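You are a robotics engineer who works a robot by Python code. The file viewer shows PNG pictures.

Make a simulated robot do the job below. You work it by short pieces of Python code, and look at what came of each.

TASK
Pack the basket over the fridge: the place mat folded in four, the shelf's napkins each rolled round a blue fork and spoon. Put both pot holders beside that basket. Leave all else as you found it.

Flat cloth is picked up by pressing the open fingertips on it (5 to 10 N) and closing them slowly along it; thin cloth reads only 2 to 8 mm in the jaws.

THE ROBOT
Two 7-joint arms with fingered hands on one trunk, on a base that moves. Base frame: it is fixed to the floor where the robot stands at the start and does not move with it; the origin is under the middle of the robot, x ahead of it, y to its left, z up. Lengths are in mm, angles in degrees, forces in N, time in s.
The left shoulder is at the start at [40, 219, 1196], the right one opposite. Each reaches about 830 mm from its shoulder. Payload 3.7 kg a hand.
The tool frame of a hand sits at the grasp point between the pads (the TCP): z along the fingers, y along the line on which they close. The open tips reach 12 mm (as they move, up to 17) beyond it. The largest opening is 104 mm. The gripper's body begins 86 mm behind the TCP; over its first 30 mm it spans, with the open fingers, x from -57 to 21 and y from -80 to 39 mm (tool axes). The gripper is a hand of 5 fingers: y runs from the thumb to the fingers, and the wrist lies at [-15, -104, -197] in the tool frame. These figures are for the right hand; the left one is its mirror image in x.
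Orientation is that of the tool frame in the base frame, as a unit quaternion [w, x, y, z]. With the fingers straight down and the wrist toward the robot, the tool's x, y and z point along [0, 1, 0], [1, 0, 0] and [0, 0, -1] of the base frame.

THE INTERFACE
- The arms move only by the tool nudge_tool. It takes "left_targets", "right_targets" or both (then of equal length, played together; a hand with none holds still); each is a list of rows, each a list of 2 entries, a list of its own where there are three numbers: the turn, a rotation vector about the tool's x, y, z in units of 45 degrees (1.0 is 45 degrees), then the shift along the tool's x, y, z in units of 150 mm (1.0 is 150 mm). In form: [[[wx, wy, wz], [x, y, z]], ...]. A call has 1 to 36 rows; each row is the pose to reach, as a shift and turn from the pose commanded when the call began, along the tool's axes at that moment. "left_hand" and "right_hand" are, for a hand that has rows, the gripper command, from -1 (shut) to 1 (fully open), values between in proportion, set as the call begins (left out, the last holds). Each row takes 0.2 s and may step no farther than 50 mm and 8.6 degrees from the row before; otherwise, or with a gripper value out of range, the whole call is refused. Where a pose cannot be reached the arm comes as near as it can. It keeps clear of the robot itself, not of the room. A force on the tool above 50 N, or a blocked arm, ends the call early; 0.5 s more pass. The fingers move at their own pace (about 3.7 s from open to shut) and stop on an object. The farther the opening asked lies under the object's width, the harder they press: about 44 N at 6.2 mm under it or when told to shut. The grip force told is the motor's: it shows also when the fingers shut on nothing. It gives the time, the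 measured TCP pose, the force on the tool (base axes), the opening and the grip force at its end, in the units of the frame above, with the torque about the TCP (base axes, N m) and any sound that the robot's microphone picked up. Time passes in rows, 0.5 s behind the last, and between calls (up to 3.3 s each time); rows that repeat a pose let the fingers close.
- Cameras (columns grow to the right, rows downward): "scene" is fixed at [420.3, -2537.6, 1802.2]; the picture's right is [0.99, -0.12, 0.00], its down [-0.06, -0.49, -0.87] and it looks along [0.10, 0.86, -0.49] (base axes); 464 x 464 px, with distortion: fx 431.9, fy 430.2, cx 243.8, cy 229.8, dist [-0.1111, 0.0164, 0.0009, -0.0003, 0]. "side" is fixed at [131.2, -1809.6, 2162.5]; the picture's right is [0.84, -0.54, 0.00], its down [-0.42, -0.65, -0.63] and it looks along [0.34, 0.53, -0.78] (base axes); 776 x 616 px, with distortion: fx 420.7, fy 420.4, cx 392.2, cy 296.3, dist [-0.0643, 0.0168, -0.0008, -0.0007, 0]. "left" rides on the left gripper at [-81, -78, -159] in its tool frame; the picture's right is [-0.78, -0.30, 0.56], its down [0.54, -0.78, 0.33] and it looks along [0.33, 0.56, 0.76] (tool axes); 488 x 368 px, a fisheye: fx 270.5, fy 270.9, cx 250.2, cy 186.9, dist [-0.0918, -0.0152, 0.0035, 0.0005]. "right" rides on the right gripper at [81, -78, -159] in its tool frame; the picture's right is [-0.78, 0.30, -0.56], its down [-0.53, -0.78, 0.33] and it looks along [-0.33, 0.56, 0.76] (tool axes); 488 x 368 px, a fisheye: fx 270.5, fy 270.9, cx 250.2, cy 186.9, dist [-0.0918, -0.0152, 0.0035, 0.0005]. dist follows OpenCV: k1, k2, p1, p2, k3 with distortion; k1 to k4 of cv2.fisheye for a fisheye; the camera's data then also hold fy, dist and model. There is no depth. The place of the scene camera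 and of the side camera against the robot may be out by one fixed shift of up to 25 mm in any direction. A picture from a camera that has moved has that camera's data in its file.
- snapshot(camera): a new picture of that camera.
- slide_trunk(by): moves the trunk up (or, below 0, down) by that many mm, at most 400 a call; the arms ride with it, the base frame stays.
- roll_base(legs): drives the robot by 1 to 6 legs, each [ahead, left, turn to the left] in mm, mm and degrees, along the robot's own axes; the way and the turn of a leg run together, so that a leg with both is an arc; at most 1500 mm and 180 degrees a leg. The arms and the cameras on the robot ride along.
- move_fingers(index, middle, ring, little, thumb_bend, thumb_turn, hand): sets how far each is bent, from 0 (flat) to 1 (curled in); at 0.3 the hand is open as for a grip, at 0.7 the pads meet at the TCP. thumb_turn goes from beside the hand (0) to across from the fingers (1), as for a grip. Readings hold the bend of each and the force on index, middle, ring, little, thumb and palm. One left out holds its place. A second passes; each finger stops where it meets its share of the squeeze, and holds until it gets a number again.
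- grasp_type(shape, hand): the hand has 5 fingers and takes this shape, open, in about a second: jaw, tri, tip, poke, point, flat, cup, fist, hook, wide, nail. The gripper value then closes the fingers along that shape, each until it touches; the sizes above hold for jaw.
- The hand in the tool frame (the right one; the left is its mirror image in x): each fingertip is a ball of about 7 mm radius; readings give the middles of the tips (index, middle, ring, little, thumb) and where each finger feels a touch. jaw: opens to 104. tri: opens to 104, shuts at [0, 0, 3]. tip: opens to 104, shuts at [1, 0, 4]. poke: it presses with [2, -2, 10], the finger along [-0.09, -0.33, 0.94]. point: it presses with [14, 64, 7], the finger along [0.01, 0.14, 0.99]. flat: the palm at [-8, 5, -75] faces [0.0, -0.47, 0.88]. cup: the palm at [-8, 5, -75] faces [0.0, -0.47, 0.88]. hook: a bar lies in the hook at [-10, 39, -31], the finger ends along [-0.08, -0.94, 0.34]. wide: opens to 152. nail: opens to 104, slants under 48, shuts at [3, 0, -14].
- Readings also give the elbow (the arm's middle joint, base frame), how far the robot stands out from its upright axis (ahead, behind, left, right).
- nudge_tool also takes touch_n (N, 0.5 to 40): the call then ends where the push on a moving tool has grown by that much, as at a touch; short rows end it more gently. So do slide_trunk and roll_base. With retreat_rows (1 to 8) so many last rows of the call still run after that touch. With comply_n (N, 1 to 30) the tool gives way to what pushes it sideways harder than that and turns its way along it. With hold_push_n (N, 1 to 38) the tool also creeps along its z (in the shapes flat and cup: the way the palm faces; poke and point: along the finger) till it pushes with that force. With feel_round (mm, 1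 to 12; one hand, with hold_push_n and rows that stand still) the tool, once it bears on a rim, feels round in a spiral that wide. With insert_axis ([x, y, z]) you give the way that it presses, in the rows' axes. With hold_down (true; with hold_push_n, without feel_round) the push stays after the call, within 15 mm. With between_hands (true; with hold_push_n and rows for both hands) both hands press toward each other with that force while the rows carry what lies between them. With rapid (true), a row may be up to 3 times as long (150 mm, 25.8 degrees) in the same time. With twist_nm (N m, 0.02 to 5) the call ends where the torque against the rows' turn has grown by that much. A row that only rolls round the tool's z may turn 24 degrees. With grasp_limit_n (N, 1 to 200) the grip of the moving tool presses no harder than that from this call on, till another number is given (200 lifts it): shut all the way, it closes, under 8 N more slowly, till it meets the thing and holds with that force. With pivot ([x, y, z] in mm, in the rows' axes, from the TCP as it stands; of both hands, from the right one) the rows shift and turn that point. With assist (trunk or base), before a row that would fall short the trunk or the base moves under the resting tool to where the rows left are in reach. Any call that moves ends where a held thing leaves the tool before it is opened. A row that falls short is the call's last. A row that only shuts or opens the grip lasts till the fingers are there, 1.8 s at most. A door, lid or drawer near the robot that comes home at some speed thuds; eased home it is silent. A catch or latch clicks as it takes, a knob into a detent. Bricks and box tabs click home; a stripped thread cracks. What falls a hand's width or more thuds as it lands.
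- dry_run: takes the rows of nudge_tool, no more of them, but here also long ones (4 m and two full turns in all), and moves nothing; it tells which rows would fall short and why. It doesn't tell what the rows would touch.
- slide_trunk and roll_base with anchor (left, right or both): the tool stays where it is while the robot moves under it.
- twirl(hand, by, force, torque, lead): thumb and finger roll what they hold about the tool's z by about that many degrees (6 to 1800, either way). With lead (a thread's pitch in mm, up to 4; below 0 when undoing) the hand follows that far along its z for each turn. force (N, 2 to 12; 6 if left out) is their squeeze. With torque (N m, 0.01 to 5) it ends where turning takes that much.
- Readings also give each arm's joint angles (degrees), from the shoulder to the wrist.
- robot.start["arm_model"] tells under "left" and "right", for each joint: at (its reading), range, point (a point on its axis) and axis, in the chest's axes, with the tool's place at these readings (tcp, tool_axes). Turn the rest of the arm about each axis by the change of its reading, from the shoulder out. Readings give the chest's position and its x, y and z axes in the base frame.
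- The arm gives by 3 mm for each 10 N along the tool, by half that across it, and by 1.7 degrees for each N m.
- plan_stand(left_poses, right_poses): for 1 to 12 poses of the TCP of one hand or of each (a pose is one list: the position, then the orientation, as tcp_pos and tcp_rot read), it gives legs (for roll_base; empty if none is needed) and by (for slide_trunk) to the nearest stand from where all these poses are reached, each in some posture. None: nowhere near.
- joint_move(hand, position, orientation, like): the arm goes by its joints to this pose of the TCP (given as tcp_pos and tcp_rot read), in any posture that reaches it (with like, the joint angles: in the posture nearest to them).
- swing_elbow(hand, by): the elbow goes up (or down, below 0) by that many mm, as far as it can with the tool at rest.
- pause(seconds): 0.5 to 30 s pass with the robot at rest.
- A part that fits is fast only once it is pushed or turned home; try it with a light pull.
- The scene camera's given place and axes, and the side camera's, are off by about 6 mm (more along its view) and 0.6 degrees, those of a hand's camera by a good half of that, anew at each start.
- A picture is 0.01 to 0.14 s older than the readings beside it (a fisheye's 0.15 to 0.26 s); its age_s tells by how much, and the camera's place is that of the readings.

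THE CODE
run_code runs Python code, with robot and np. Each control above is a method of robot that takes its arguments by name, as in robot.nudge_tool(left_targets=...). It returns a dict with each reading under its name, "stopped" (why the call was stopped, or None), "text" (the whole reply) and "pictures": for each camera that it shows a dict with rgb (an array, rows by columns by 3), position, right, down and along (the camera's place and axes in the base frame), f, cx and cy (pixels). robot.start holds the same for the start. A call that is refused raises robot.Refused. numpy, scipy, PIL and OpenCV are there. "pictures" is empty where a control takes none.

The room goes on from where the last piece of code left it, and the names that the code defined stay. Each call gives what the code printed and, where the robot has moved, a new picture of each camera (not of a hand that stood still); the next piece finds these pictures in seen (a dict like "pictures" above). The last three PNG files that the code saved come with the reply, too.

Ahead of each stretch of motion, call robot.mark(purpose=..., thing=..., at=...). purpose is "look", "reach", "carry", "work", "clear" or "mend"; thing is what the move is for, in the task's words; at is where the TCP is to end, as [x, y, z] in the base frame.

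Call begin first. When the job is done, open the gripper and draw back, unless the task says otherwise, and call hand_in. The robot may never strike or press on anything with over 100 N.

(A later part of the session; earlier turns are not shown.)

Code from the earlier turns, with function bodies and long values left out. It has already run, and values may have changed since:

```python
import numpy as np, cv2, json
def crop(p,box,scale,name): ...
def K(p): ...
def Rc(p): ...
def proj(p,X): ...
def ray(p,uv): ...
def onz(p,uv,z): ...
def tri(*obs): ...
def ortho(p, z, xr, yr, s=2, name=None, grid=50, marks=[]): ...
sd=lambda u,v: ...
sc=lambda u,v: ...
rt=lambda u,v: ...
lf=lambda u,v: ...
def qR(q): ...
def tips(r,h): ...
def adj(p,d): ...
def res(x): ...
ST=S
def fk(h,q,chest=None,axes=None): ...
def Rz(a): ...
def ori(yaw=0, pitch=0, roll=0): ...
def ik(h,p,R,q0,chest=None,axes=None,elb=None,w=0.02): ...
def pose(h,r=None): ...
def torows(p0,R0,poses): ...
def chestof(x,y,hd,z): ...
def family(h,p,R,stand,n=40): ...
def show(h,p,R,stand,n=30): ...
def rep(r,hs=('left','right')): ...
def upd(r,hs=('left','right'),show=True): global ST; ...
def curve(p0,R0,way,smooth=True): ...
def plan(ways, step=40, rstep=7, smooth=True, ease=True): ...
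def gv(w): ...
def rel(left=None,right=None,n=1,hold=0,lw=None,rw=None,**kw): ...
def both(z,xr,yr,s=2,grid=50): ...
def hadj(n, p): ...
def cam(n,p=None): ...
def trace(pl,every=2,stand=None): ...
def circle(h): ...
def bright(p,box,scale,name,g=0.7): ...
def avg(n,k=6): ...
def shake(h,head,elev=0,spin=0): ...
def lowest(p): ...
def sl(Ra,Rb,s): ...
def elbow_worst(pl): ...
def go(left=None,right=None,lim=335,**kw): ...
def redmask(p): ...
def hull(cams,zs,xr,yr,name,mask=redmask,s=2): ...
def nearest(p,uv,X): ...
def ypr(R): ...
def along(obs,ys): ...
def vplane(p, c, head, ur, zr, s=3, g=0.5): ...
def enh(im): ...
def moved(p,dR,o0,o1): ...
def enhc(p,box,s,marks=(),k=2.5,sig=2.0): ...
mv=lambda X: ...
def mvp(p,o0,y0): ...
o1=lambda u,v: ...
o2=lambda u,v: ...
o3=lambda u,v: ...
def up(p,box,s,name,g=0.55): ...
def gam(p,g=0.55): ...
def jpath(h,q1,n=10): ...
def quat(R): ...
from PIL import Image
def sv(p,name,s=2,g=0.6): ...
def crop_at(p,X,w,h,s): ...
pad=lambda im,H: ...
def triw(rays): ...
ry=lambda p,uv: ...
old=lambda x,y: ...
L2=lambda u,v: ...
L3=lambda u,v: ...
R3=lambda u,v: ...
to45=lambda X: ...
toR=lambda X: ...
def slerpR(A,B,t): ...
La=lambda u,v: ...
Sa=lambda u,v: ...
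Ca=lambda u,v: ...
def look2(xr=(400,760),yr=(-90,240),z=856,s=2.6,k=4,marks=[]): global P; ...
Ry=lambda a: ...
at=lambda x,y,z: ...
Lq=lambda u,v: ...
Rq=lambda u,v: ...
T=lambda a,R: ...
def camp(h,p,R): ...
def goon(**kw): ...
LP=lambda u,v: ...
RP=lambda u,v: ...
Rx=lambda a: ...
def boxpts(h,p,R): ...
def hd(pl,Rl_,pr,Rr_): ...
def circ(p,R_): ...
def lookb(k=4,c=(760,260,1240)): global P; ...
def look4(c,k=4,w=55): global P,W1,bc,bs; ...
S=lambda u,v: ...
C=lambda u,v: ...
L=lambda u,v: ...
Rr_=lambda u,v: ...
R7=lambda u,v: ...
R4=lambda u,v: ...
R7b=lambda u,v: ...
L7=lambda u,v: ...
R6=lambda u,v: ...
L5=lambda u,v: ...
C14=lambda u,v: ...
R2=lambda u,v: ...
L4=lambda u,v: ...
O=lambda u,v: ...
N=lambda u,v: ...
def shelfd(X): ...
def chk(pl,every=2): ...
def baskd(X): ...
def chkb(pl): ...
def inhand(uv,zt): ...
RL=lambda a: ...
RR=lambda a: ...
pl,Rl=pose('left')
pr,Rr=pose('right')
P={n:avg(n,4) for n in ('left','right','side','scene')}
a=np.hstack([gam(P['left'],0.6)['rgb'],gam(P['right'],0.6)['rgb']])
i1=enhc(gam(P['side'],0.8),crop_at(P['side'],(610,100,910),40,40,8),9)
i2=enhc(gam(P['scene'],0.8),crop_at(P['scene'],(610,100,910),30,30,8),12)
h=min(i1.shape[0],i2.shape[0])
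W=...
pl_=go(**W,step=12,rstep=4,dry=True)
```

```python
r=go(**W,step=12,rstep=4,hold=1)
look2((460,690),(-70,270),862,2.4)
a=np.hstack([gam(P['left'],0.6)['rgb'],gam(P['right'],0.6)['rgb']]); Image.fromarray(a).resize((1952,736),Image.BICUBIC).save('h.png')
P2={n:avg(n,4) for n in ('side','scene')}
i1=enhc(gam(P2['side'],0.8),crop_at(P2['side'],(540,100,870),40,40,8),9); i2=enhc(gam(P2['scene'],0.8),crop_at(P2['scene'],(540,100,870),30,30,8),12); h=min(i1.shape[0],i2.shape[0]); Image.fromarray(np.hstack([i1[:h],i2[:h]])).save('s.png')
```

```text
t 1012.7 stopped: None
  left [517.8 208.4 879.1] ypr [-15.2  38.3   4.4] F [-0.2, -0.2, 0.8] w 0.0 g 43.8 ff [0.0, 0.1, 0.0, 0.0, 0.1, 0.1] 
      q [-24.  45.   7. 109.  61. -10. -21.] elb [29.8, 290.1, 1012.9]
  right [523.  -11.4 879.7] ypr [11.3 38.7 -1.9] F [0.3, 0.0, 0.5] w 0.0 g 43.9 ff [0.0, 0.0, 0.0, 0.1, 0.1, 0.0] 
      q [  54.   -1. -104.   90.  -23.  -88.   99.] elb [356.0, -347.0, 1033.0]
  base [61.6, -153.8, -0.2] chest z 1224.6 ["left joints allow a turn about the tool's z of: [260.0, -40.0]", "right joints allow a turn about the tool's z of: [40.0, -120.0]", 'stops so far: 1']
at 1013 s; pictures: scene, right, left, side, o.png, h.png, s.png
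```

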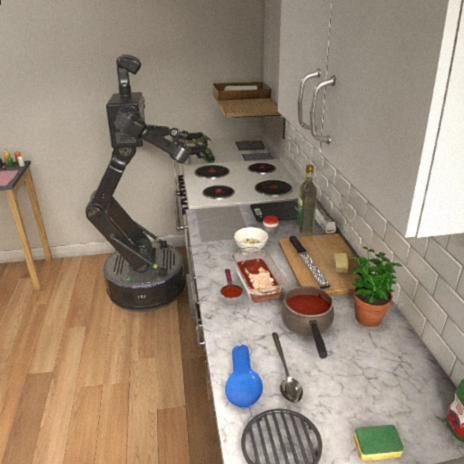

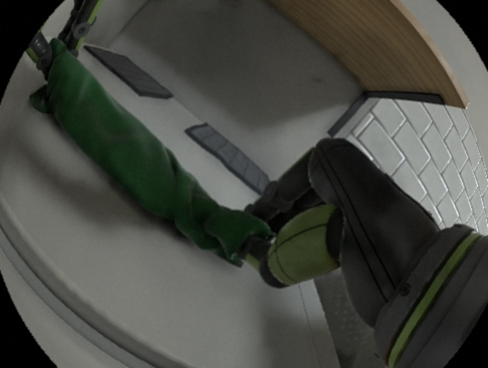

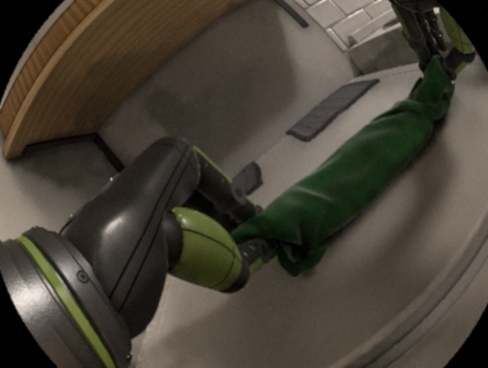

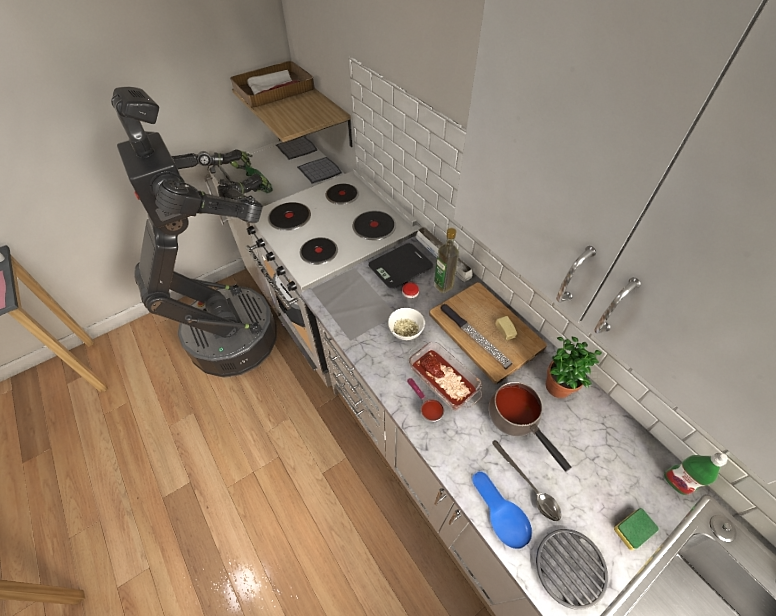

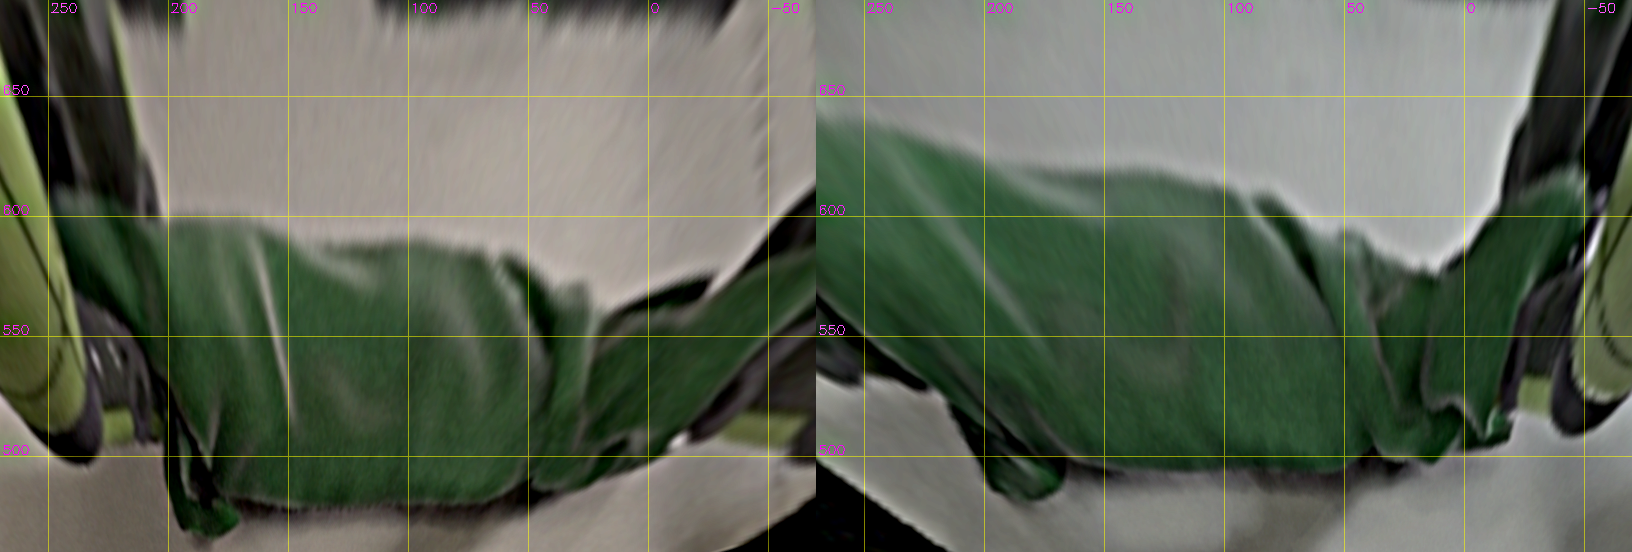

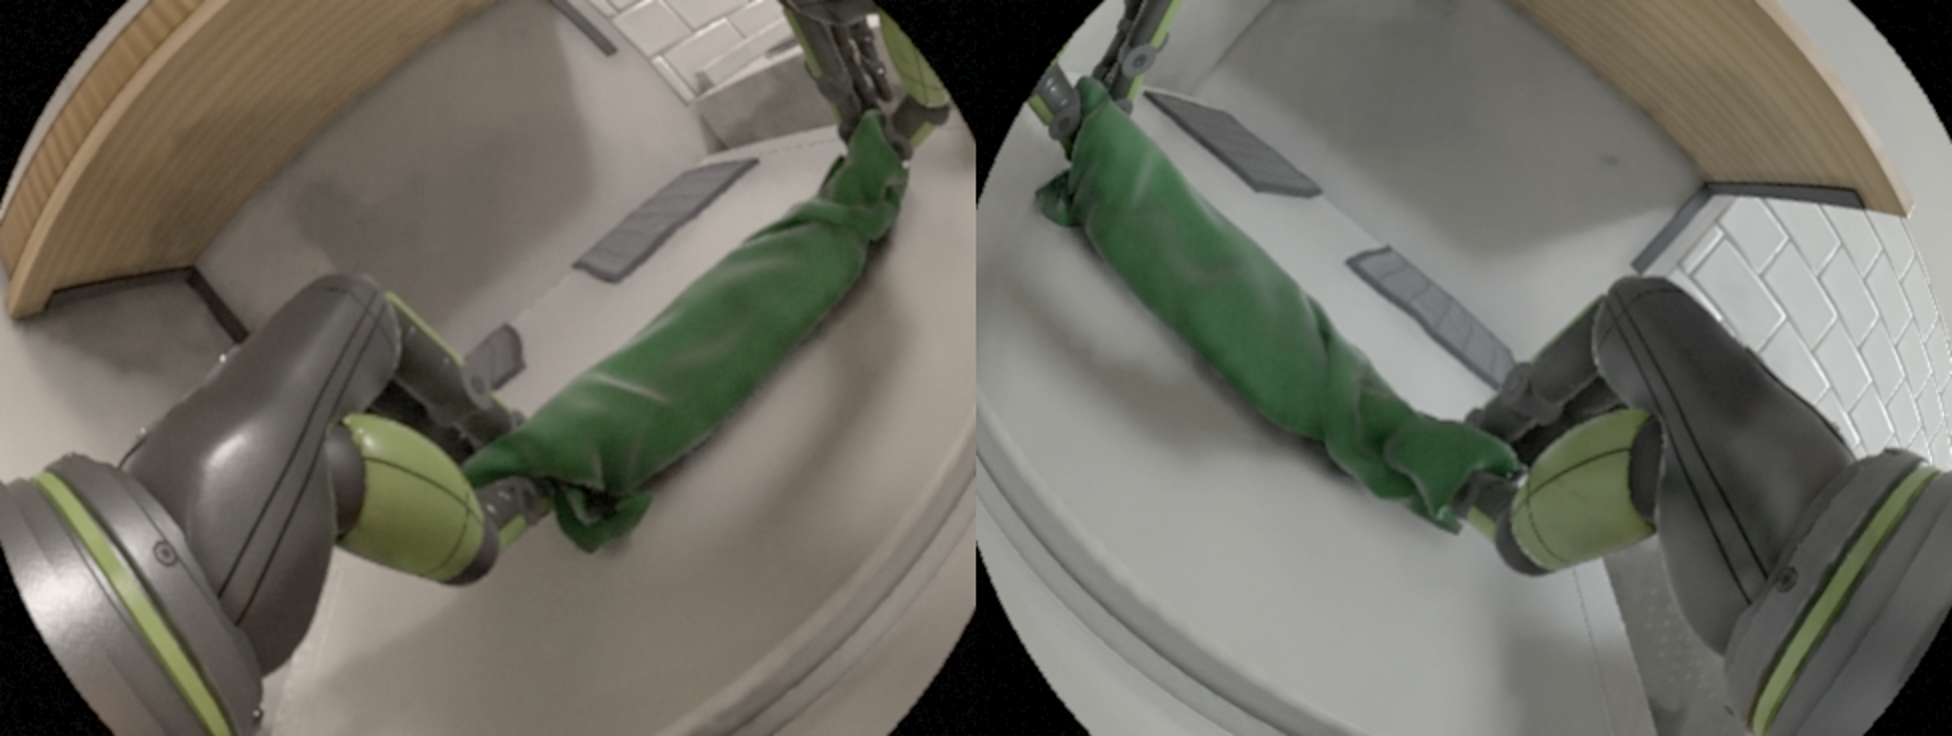

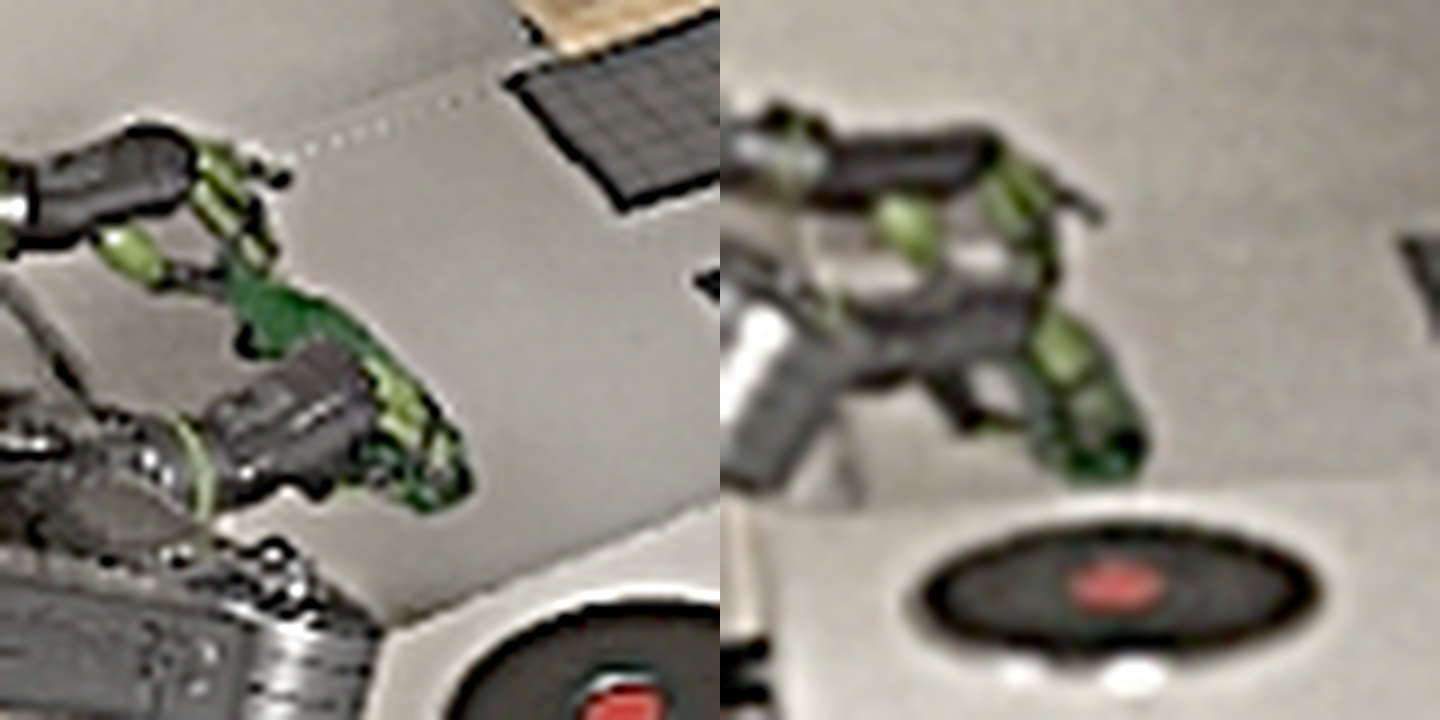

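```python
for a in (30,40,48):
    for t in (20,30):
        R2=Rx(a)@T(t,Rr)
        q,e,pts=ik('right',np.array([524,-10,900.]),R2,np.array(ST['right_joint angles']))
        print(a,t,[hd((524,y,z),ori(3,1,0),(524,-10,900),R2) for y in (75,85) for z in (915,862)],q.round(),round(e,1),pts[3].round(),pts[5].round(),boxpts('right',np.array([524,-10,900.]),R2)[:,2].min().round())
print(hd((546,92,862),ori(5,.5,0),(544,-20,905),Rx(30)@T(30,Rr)))
```

```text
30 20 [np.float64(44.0), np.float64(23.0), np.float64(48.0), np.float64(29.0)] [ 51.  12. -92. 101. -16. -65. 116.] 0.0 [ 349. -418. 1029.] [ 362. -126. 1002.] 883.0
30 30 [np.float64(66.0), np.float64(22.0), np.float64(69.0), np.float64(27.0)] [ 50.   9. -97.  98. -28. -73. 122.] 0.0 [ 344. -401. 1019.] [ 339. -110.  976.] 878.0
40 20 [np.float64(60.0), np.float64(41.0), np.float64(62.0), np.float64(49.0)] [ 48.  15. -92. 100. -24. -58. 128.] 0.0 [ 336. -432. 1017.] [ 362. -142.  981.] 874.0
40 30 [np.float64(72.0), np.float64(39.0), np.float64(80.0), np.float64(46.0)] [ 48.  11. -97.  97. -35. -69. 135.] 0.0 [ 335. -411. 1011.] [ 339. -122.  957.] 869.0
48 20 [np.float64(68.0), np.float64(53.0), np.float64(71.0), np.float64(57.0)] [ 46.  16. -91.  98. -32. -54. 139.] 0.0 [ 326. -439. 1009.] [ 362. -152.  962.] 867.0
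48 30 [np.float64(73.0), np.float64(54.0), np.float64(82.0), np.float64(60.0)] [ 46.  11. -98.  95. -41. -67. 145.] 0.0 [ 329. -415. 1006.] [ 339. -129.  941.] 863.0
36.0
at 1013 s; pictures: none, as the robot has not moved
```

```python
robot.mark(purpose='reach',thing='green napkin roll',at=[524,75,915])
RR2=Rx(35)@T(20,Rr)
r=rel(left=(0,0,2),n=2,hold=3,lw=26)
pR,RRn=pose('right')
W1_=dict(left=[((518,229,893),T(36,Rl)),((521,222,928),T(25,Rl))],right=[(pR,RRn),(pR+[0,0,4],slerpR(RRn,RR2,0.3))])
r=go(**W1_,step=14,rstep=5)
W=dict(left=[((523,150,938),ori(-4,12,0)),((524,76,918),ori(2,2,0))],right=[((523,-10,892),slerpR(pose('right')[1],RR2,0.7)),((524,-8,898),RR2)])
pl_=go(**W,step=18,rstep=5,dry=True); print([hd(a[0],a[1],b[0],b[1]) for a,b in zip(pl_['left'],pl_['right'])], elbow_worst(pl_))
r=go(**W,step=18,rstep=5,hold=2,lw=100)
tp=tips(ST,'left')[[0,1,2,4]]; print(tp.round())
look2((440,640),(-60,270),864,2.5,marks=tp)
a=np.hstack([gam(P['left'],0.6)['rgb'],gam(P['right'],0.6)['rgb']]); Image.fromarray(a).resize((1952,736),Image.BICUBIC).save('h.png')
```

```text
t 1014.0 stopped: None
  left [517.9 208.5 880.6] ypr [-15.2  38.3   4.4] F [-0.5, -0.1, 0.5] w 27.9 g 0.1 ff [0.1, 0.1, 0.1, 0.1, 0.1, 0.0] 
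      q [-24.  45.   7. 110.  61. -10. -21.] elb [30.2, 290.1, 1013.9]
  base [61.6, -153.8, -0.2] chest z 1224.6 ["left joints allow a turn about the tool's z of: [260.0, -40.0]", 'stops so far: 1']
t 1015.7 stopped: None
  left [520.7 222.2 928. ] ypr [-13.1  25.2   0.7] F [-0.7, -0.2, 0.0] w 27.9 g 0.0 ff [0.0, 0.0, 0.0, 0.0, 0.1, 0.1] 
      q [-18.  49.  15. 116.  55. -38.  -5.] elb [58.9, 308.0, 1025.9]
  right [522.8 -11.  884.2] ypr [ 4.2 34.7 12.5] F [0.3, 0.1, 0.0] w 0.0 g 44.0 ff [0.0, 0.0, 0.0, 0.0, 0.1, 0.1] 
      q [  53.    3. -100.   95.  -22.  -81.  106.] elb [355.2, -373.0, 1029.0]
  base [61.6, -153.8, -0.2] chest z 1224.1 ["left joints allow a turn about the tool's z of: [190.0, -150.0]", "right joints allow a turn about the tool's z of: [60.0, -360.0]", 'stops so far: 1']
10 rows: every row is in reach
[np.float64(101.0), np.float64(92.0), np.float64(83.0), np.float64(77.0), np.float64(73.0), np.float64(68.0), np.float64(62.0), np.float64(58.0), np.float64(56.0), np.float64(51.0)] 314.696571012514
t 1019.0 stopped: None
  left [523.6  76.5 918.7] ypr [2.  2.3 0.1] F [-0.6, -0.4, 0.5] w 96.6 g 0.1 ff [0.0, 0.0, 0.0, 0.1, 0.0, 0.1] 
      q [ 16.  32. -17. 123.  19. -90.  31.] elb [195.9, 226.0, 967.9]
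  right [524.4  -8.5 897.6] ypr [-4.8 22.7 39.5] F [0.0, 0.4, -0.1] w 0.0 g 44.3 ff [0.0, 0.0, 0.0, 0.1, 0.0, 0.0] 
      q [ 51.  13. -93. 100. -20. -62. 123.] elb [346.1, -423.9, 1025.0]
  base [61.6, -153.8, -0.2] chest z 1224.6 ["left joints allow a turn about the tool's z of: [220.0, -70.0]", "right joints allow a turn about the tool's z of: [90.0, -60.0]", 'stops so far: 1']
[[581.  73. 917.]
 [580.  89. 916.]
 [581. 106. 920.]
 [466.  75. 915.]]
at 1019 s; pictures: scene, right, left, side, o.png, h.png
```

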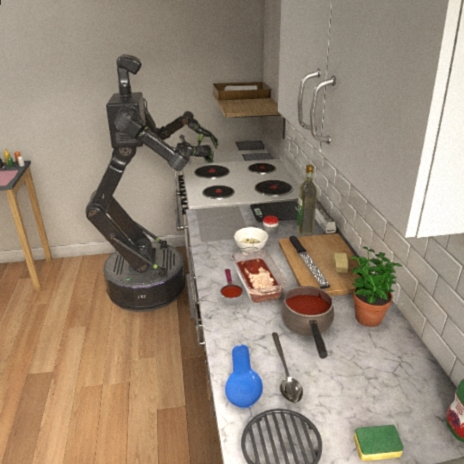

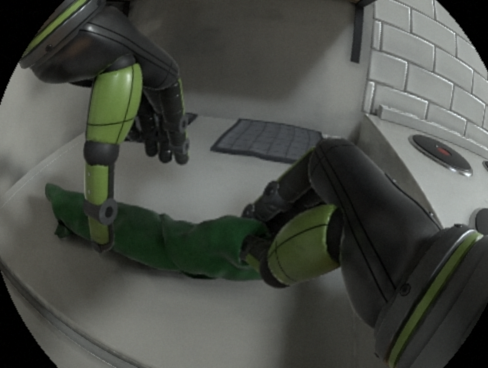

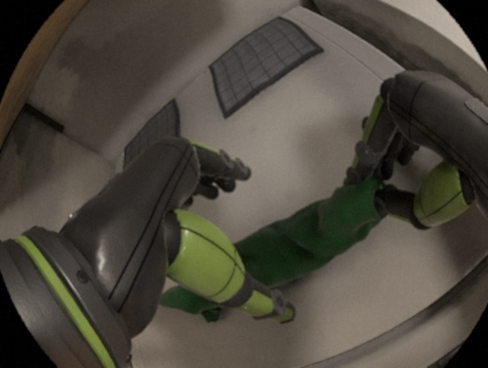

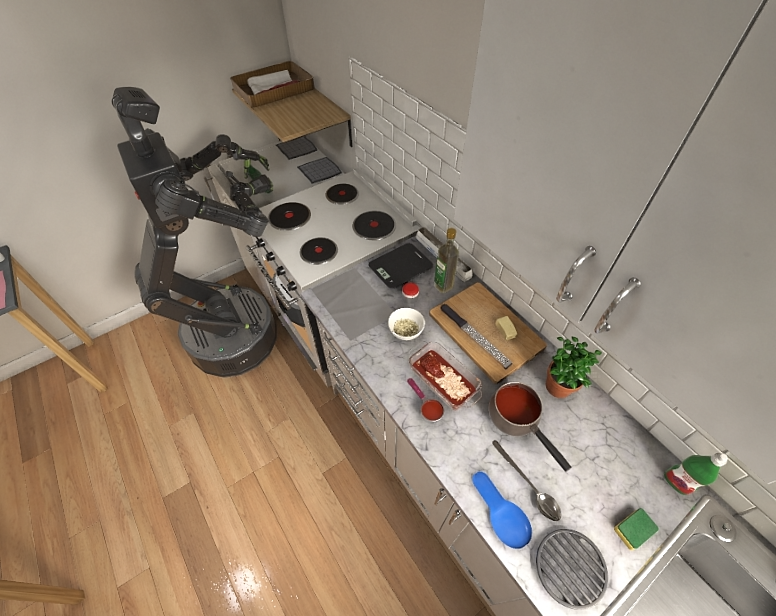

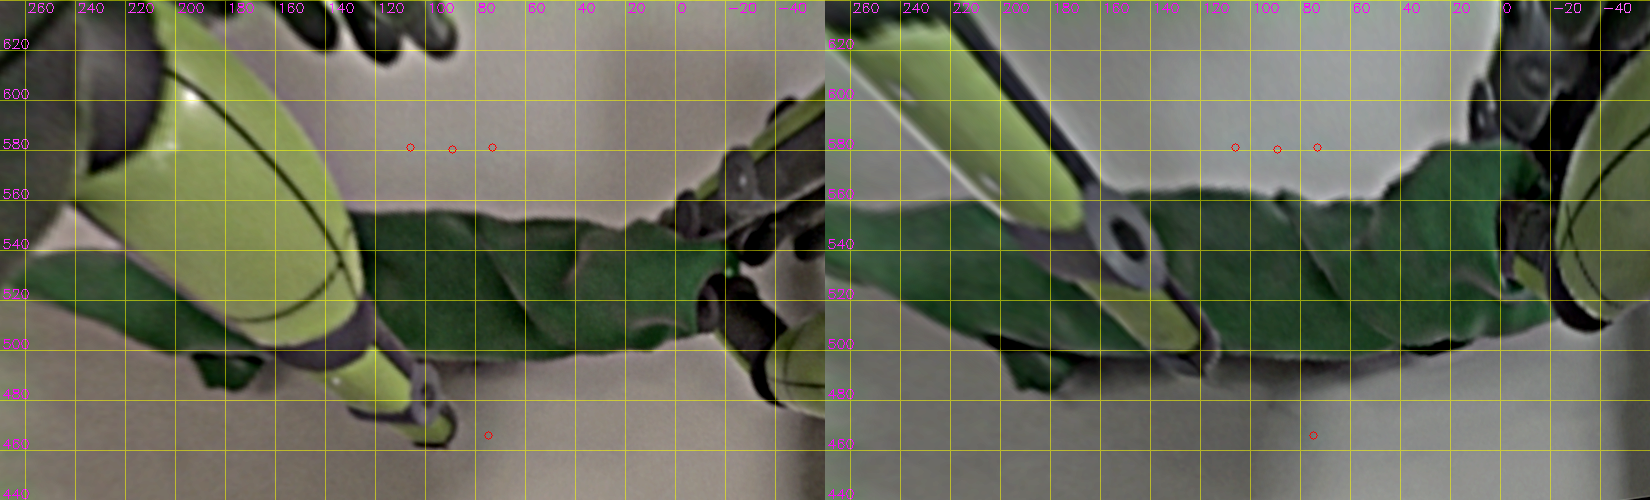

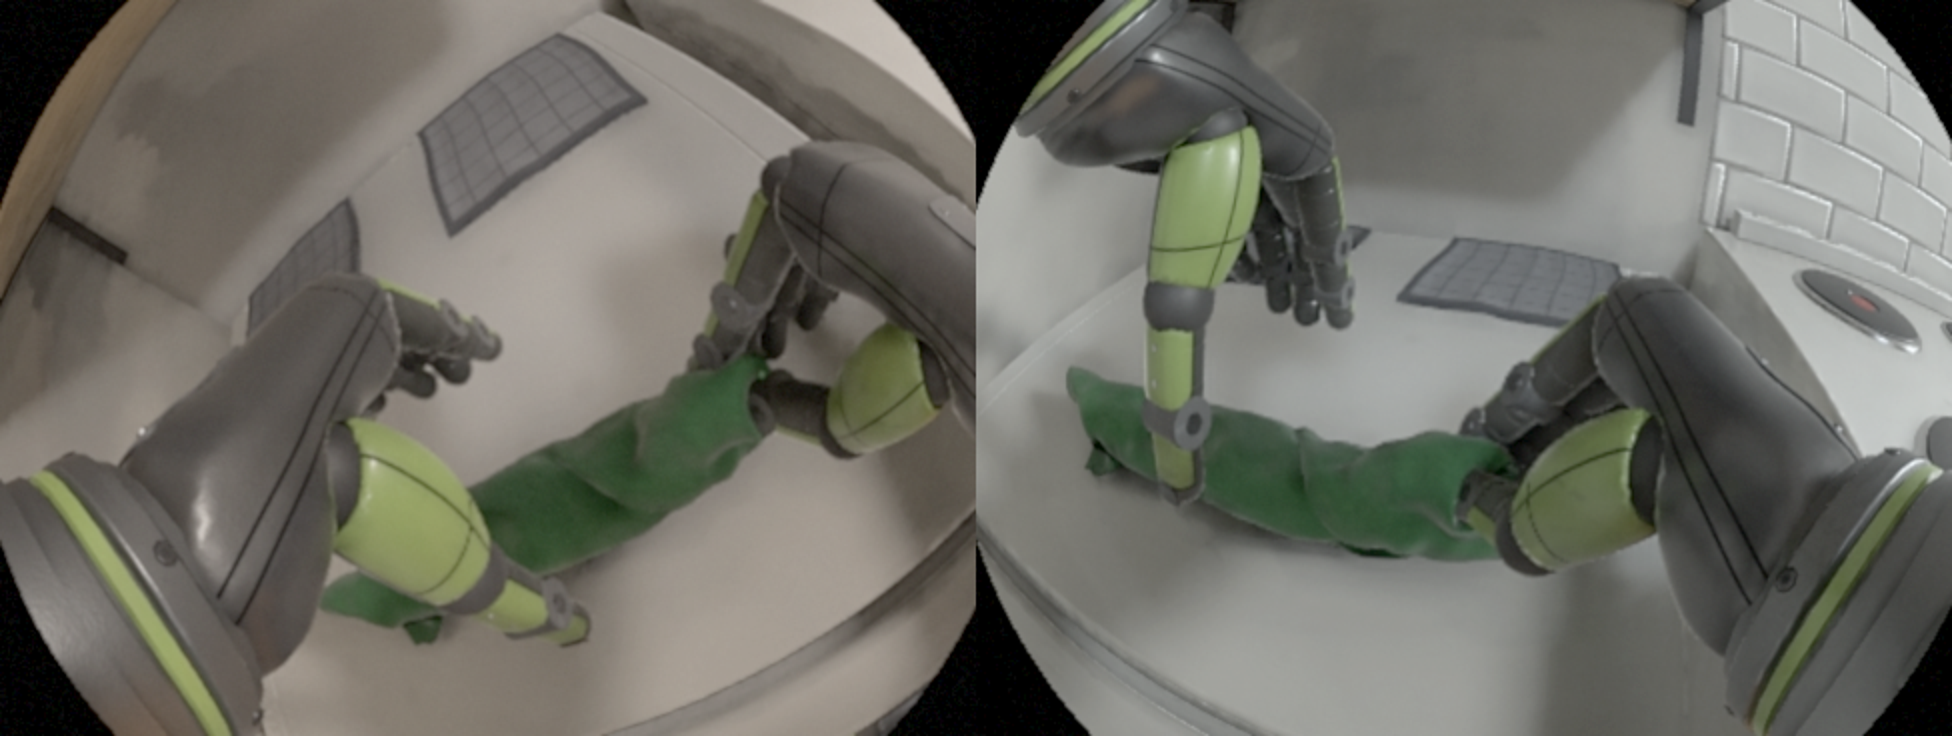

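```python
robot.mark(purpose='reach',thing='green napkin roll',at=[523,76,862])
r=go(left=[((523,76,870),ori(2,0.5,0))],right=[((524,-7,906),RR2)],step=14,rstep=4,lw=88)
r=go(left=[((523,76,862.3),ori(2,0.5,0))],step=4,rstep=4,touch_n=3)
P={n:avg(n,4) for n in ('left','right')}
a=np.hstack([gam(P['left'],0.6)['rgb'],gam(P['right'],0.6)['rgb']]); Image.fromarray(a).resize((1952,736),Image.BICUBIC).save('h.png')
print(tips(ST,'left').round(1))
```

```text
t 1020.5 stopped: None
  left [522.9  75.3 869.5] ypr [ 1.9  0.2 -0.1] F [-0.3, -0.1, 0.8] w 87.4 g 0.1 ff [0.0, 0.1, 0.0, 0.0, 0.0, 0.0] 
      q [ 12.  31. -19. 118.  16. -83.  31.] elb [178.0, 221.0, 959.1]
  right [523.8  -6.3 905.7] ypr [-4.8 22.1 39.4] F [0.0, -0.2, -0.2] w 0.0 g 43.4 ff [0.1, 0.0, 0.1, 0.1, 0.0, 0.0] 
      q [ 51.  13. -93. 101. -18. -63. 122.] elb [348.1, -422.8, 1027.9]
  base [61.6, -153.8, -0.2] chest z 1224.6 ["left joints allow a turn about the tool's z of: [220.0, -80.0]", "right joints allow a turn about the tool's z of: [90.0, -70.0]", 'stops so far: 1']
t 1021.4 stopped: None
  left [522.3  75.6 862.7] ypr [ 1.9  0.6 -0.3] F [-0.2, -0.3, 0.9] w 87.4 g 0.1 ff [0.0, 0.0, 0.1, 0.0, 0.1, 0.0] 
      q [ 11.  31. -19. 117.  16. -81.  31.] elb [173.0, 221.0, 958.2]
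  base [61.6, -153.8, -0.2] chest z 1224.6 ["left joints allow a turn about the tool's z of: [220.0, -80.0]", 'stops so far: 1']
[[573.3  71.3 858.9]
 [572.5  88.1 858.8]
 [573.2 103.5 862. ]
 [572.6 119.5 878.7]
 [470.3  73.3 858.7]]
at 1021 s; pictures: scene, right, left, side, h.png
```

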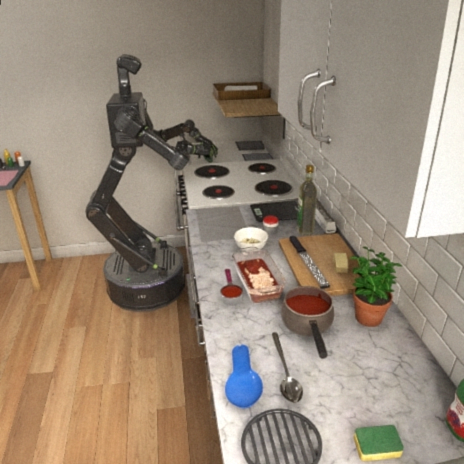

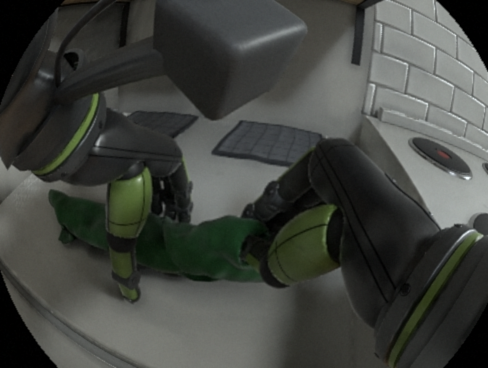

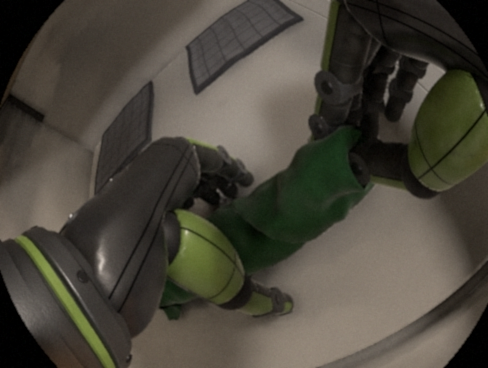

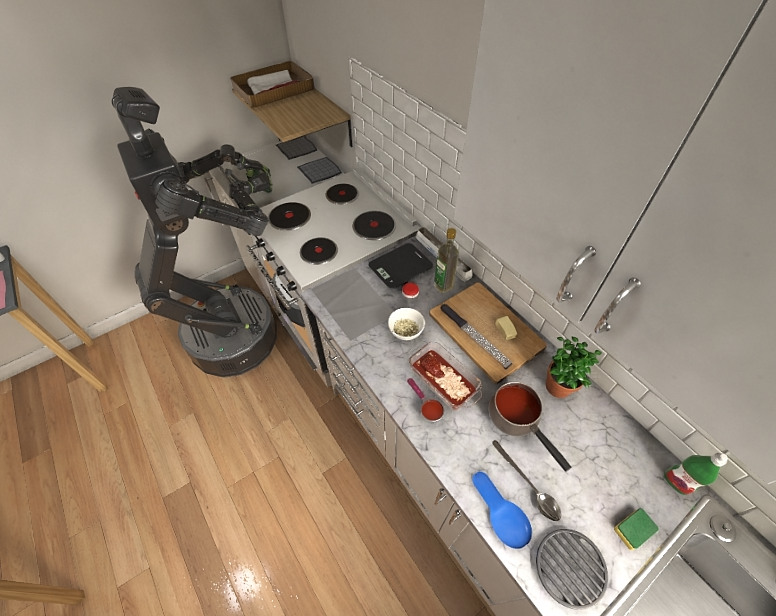

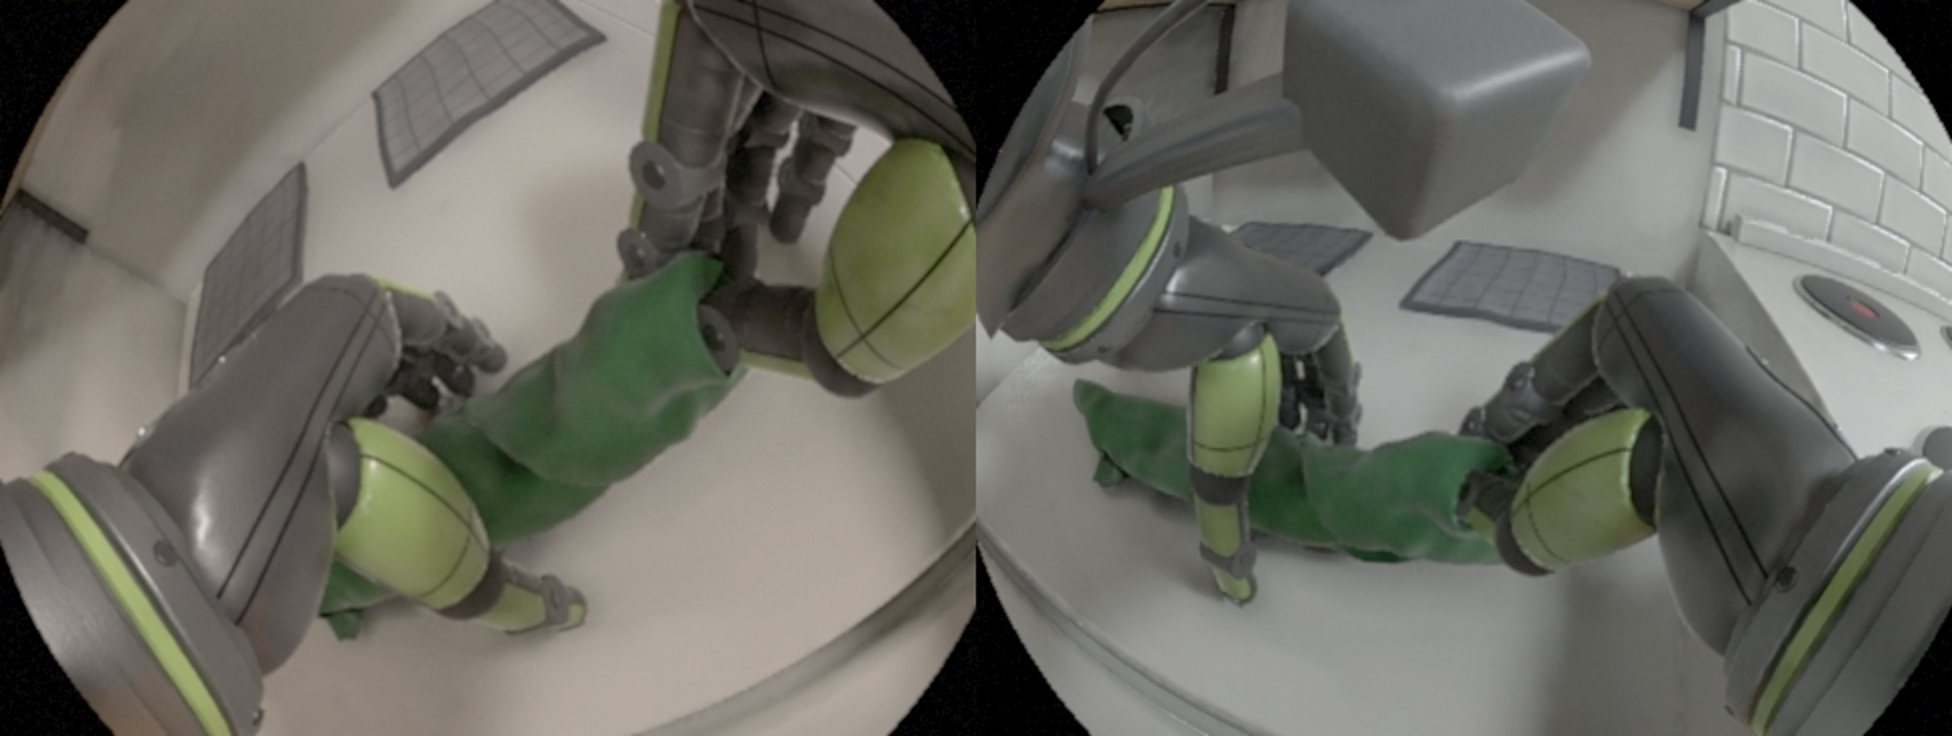

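```python
r=rel(left=(0,0,-0.3),hold=16,lw=0,grasp_limit_n=12)
P={n:avg(n,4) for n in ('left','right')}
a=np.hstack([gam(P['left'],0.6)['rgb'],gam(P['right'],0.6)['rgb']]); Image.fromarray(a).resize((1952,736),Image.BICUBIC).save('h.png')
print(tips(ST,'left').round(1))
```

```text
t 1028.1 stopped: None
  left [523.3  76.6 862. ] ypr [ 1.9  0.7 -0.3] F [-0.2, -0.3, 0.9] w 0.0 g 12.5 ff [4.4, 0.1, 0.1, 0.1, 3.3, 0.0] 
      q [ 11.  31. -19. 117.  16. -81.  31.] elb [173.0, 221.0, 958.2]
  base [61.6, -153.8, -0.2] chest z 1224.6 ["left joints allow a turn about the tool's z of: [220.0, -80.0]", 'stops so far: 1']
[[530.8  71.5 856.8]
 [525.3  88.2 858.9]
 [523.4 105.9 859.6]
 [524.9 119.8 874.3]
 [511.1  75.8 859.1]]
at 1028 s; pictures: scene, left, side, h.png
```

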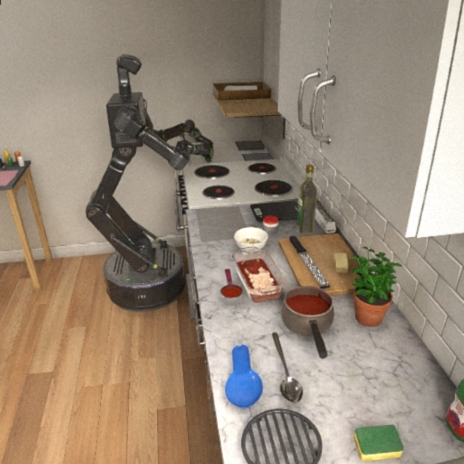

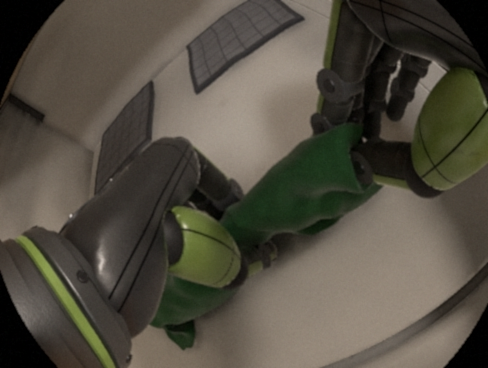

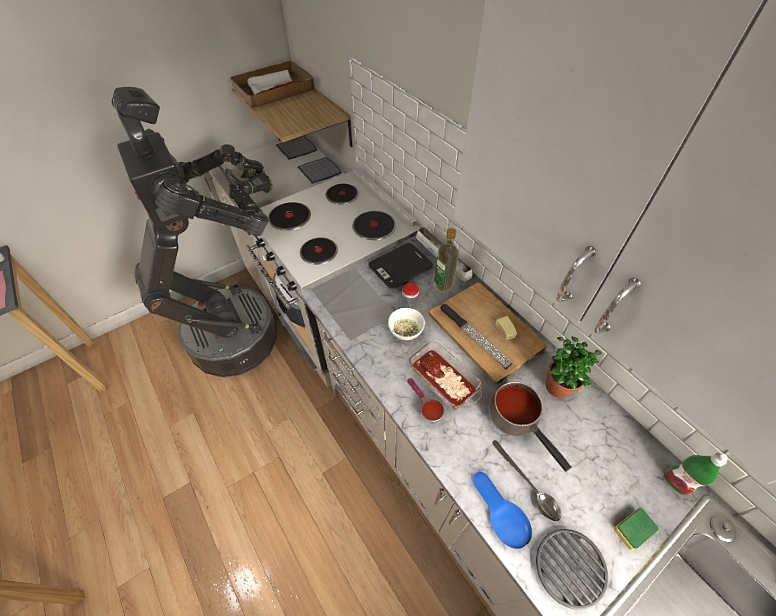

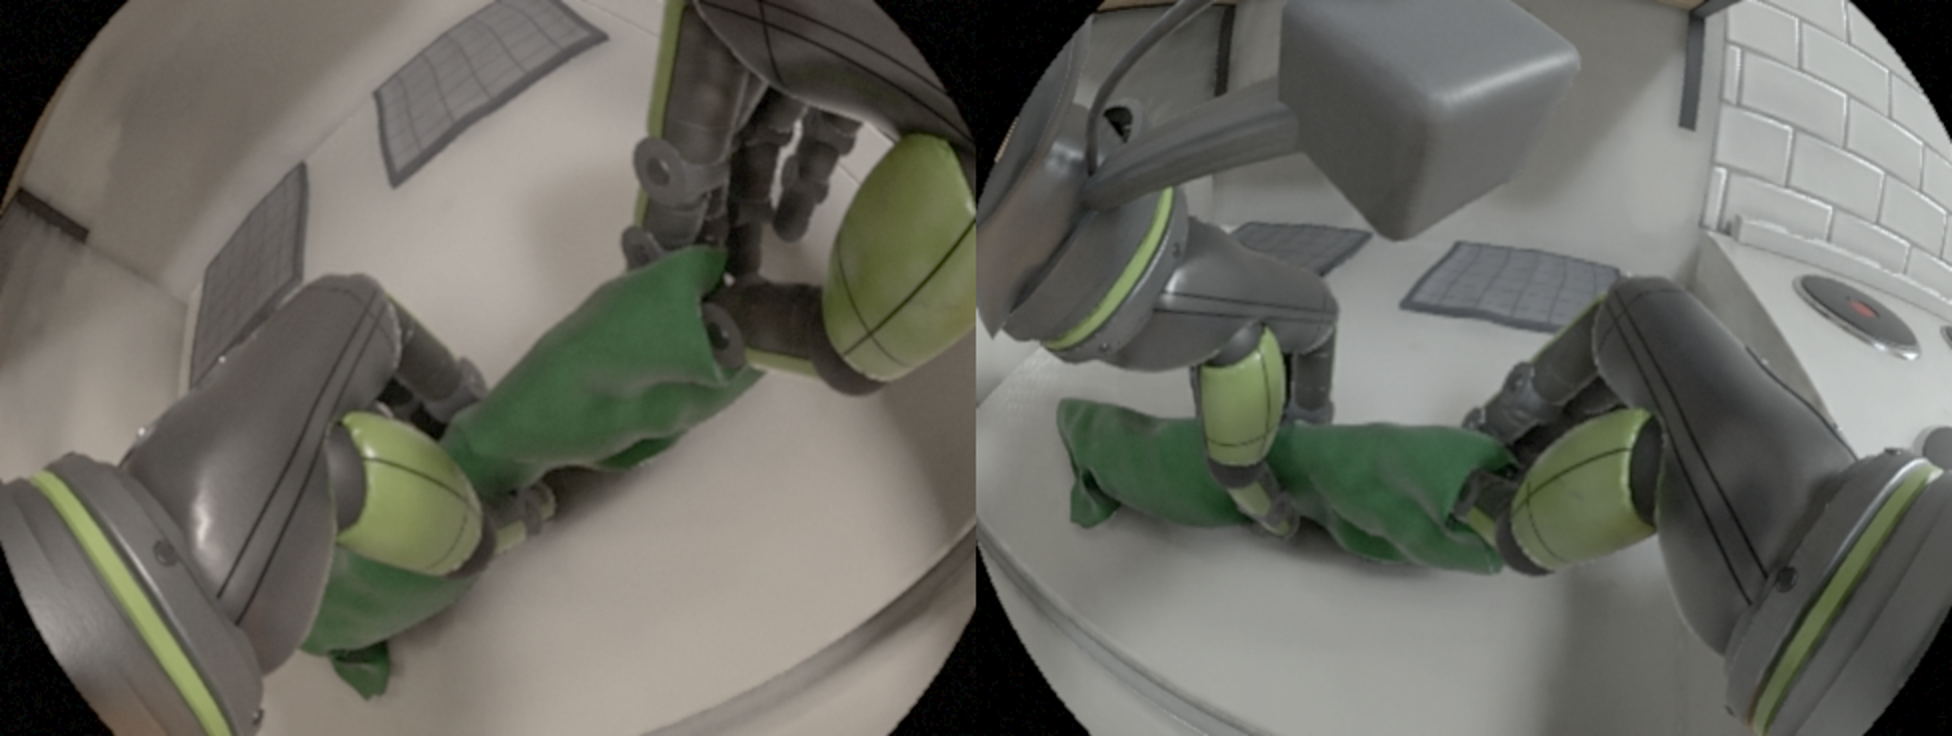

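```python
robot.mark(purpose='carry',thing='green napkin roll',at=[523,76,890])
r=rel(left=(0,0,0),hold=2,lw=0,grasp_limit_n=200)
r=rel(left=(0,0,28),right=(0,2,16),n=4,hold=1)
P={n:avg(n,4) for n in ('left','right')}
a=np.hstack([gam(P['left'],0.6)['rgb'],gam(P['right'],0.6)['rgb']]); Image.fromarray(a).resize((1952,736),Image.BICUBIC).save('h.png')
print(tips(ST,'left').round(1))
```

```text
t 1029.5 stopped: None
  left [523.3  76.5 862. ] ypr [ 1.9  0.7 -0.3] F [-0.4, -0.2, 0.9] w 0.0 g 44.4 ff [20.3, 0.0, 0.6, 0.0, 10.1, 0.1] 
      q [ 11.  31. -19. 117.  16. -81.  31.] elb [173.0, 221.0, 958.2]
  base [61.6, -153.8, -0.2] chest z 1224.6 ["left joints allow a turn about the tool's z of: [220.0, -80.0]", 'stops so far: 1']
t 1030.7 stopped: None
  left [523.3  76.8 890.1] ypr [ 2.1  0.6 -0.3] F [-0.5, 0.1, -0.4] w 0.0 g 43.9 ff [20.2, 0.0, 1.5, 0.0, 9.8, 0.1] 
      q [ 14.  31. -18. 120.  18. -86.  31.] elb [186.0, 223.0, 963.3]
  right [524.   -5.1 922. ] ypr [-4.8 22.1 39.4] F [0.3, -0.1, 0.2] w 0.0 g 44.6 ff [0.0, 0.0, 0.0, 0.1, 0.0, 0.0] 
      q [ 52.  13. -92. 103. -16. -65. 120.] elb [351.9, -423.0, 1033.2]
  base [61.6, -153.8, -0.2] chest z 1224.6 ["left joints allow a turn about the tool's z of: [220.0, -70.0]", "right joints allow a turn about the tool's z of: [90.0, -350.0]", 'stops so far: 1']
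[[529.4  70.7 885.7]
 [523.2  87.5 887. ]
 [522.5 104.3 889.3]
 [523.  119.9 903. ]
 [515.2  73.7 888.8]]
at 1031 s; pictures: scene, right, left, side, h.png
```

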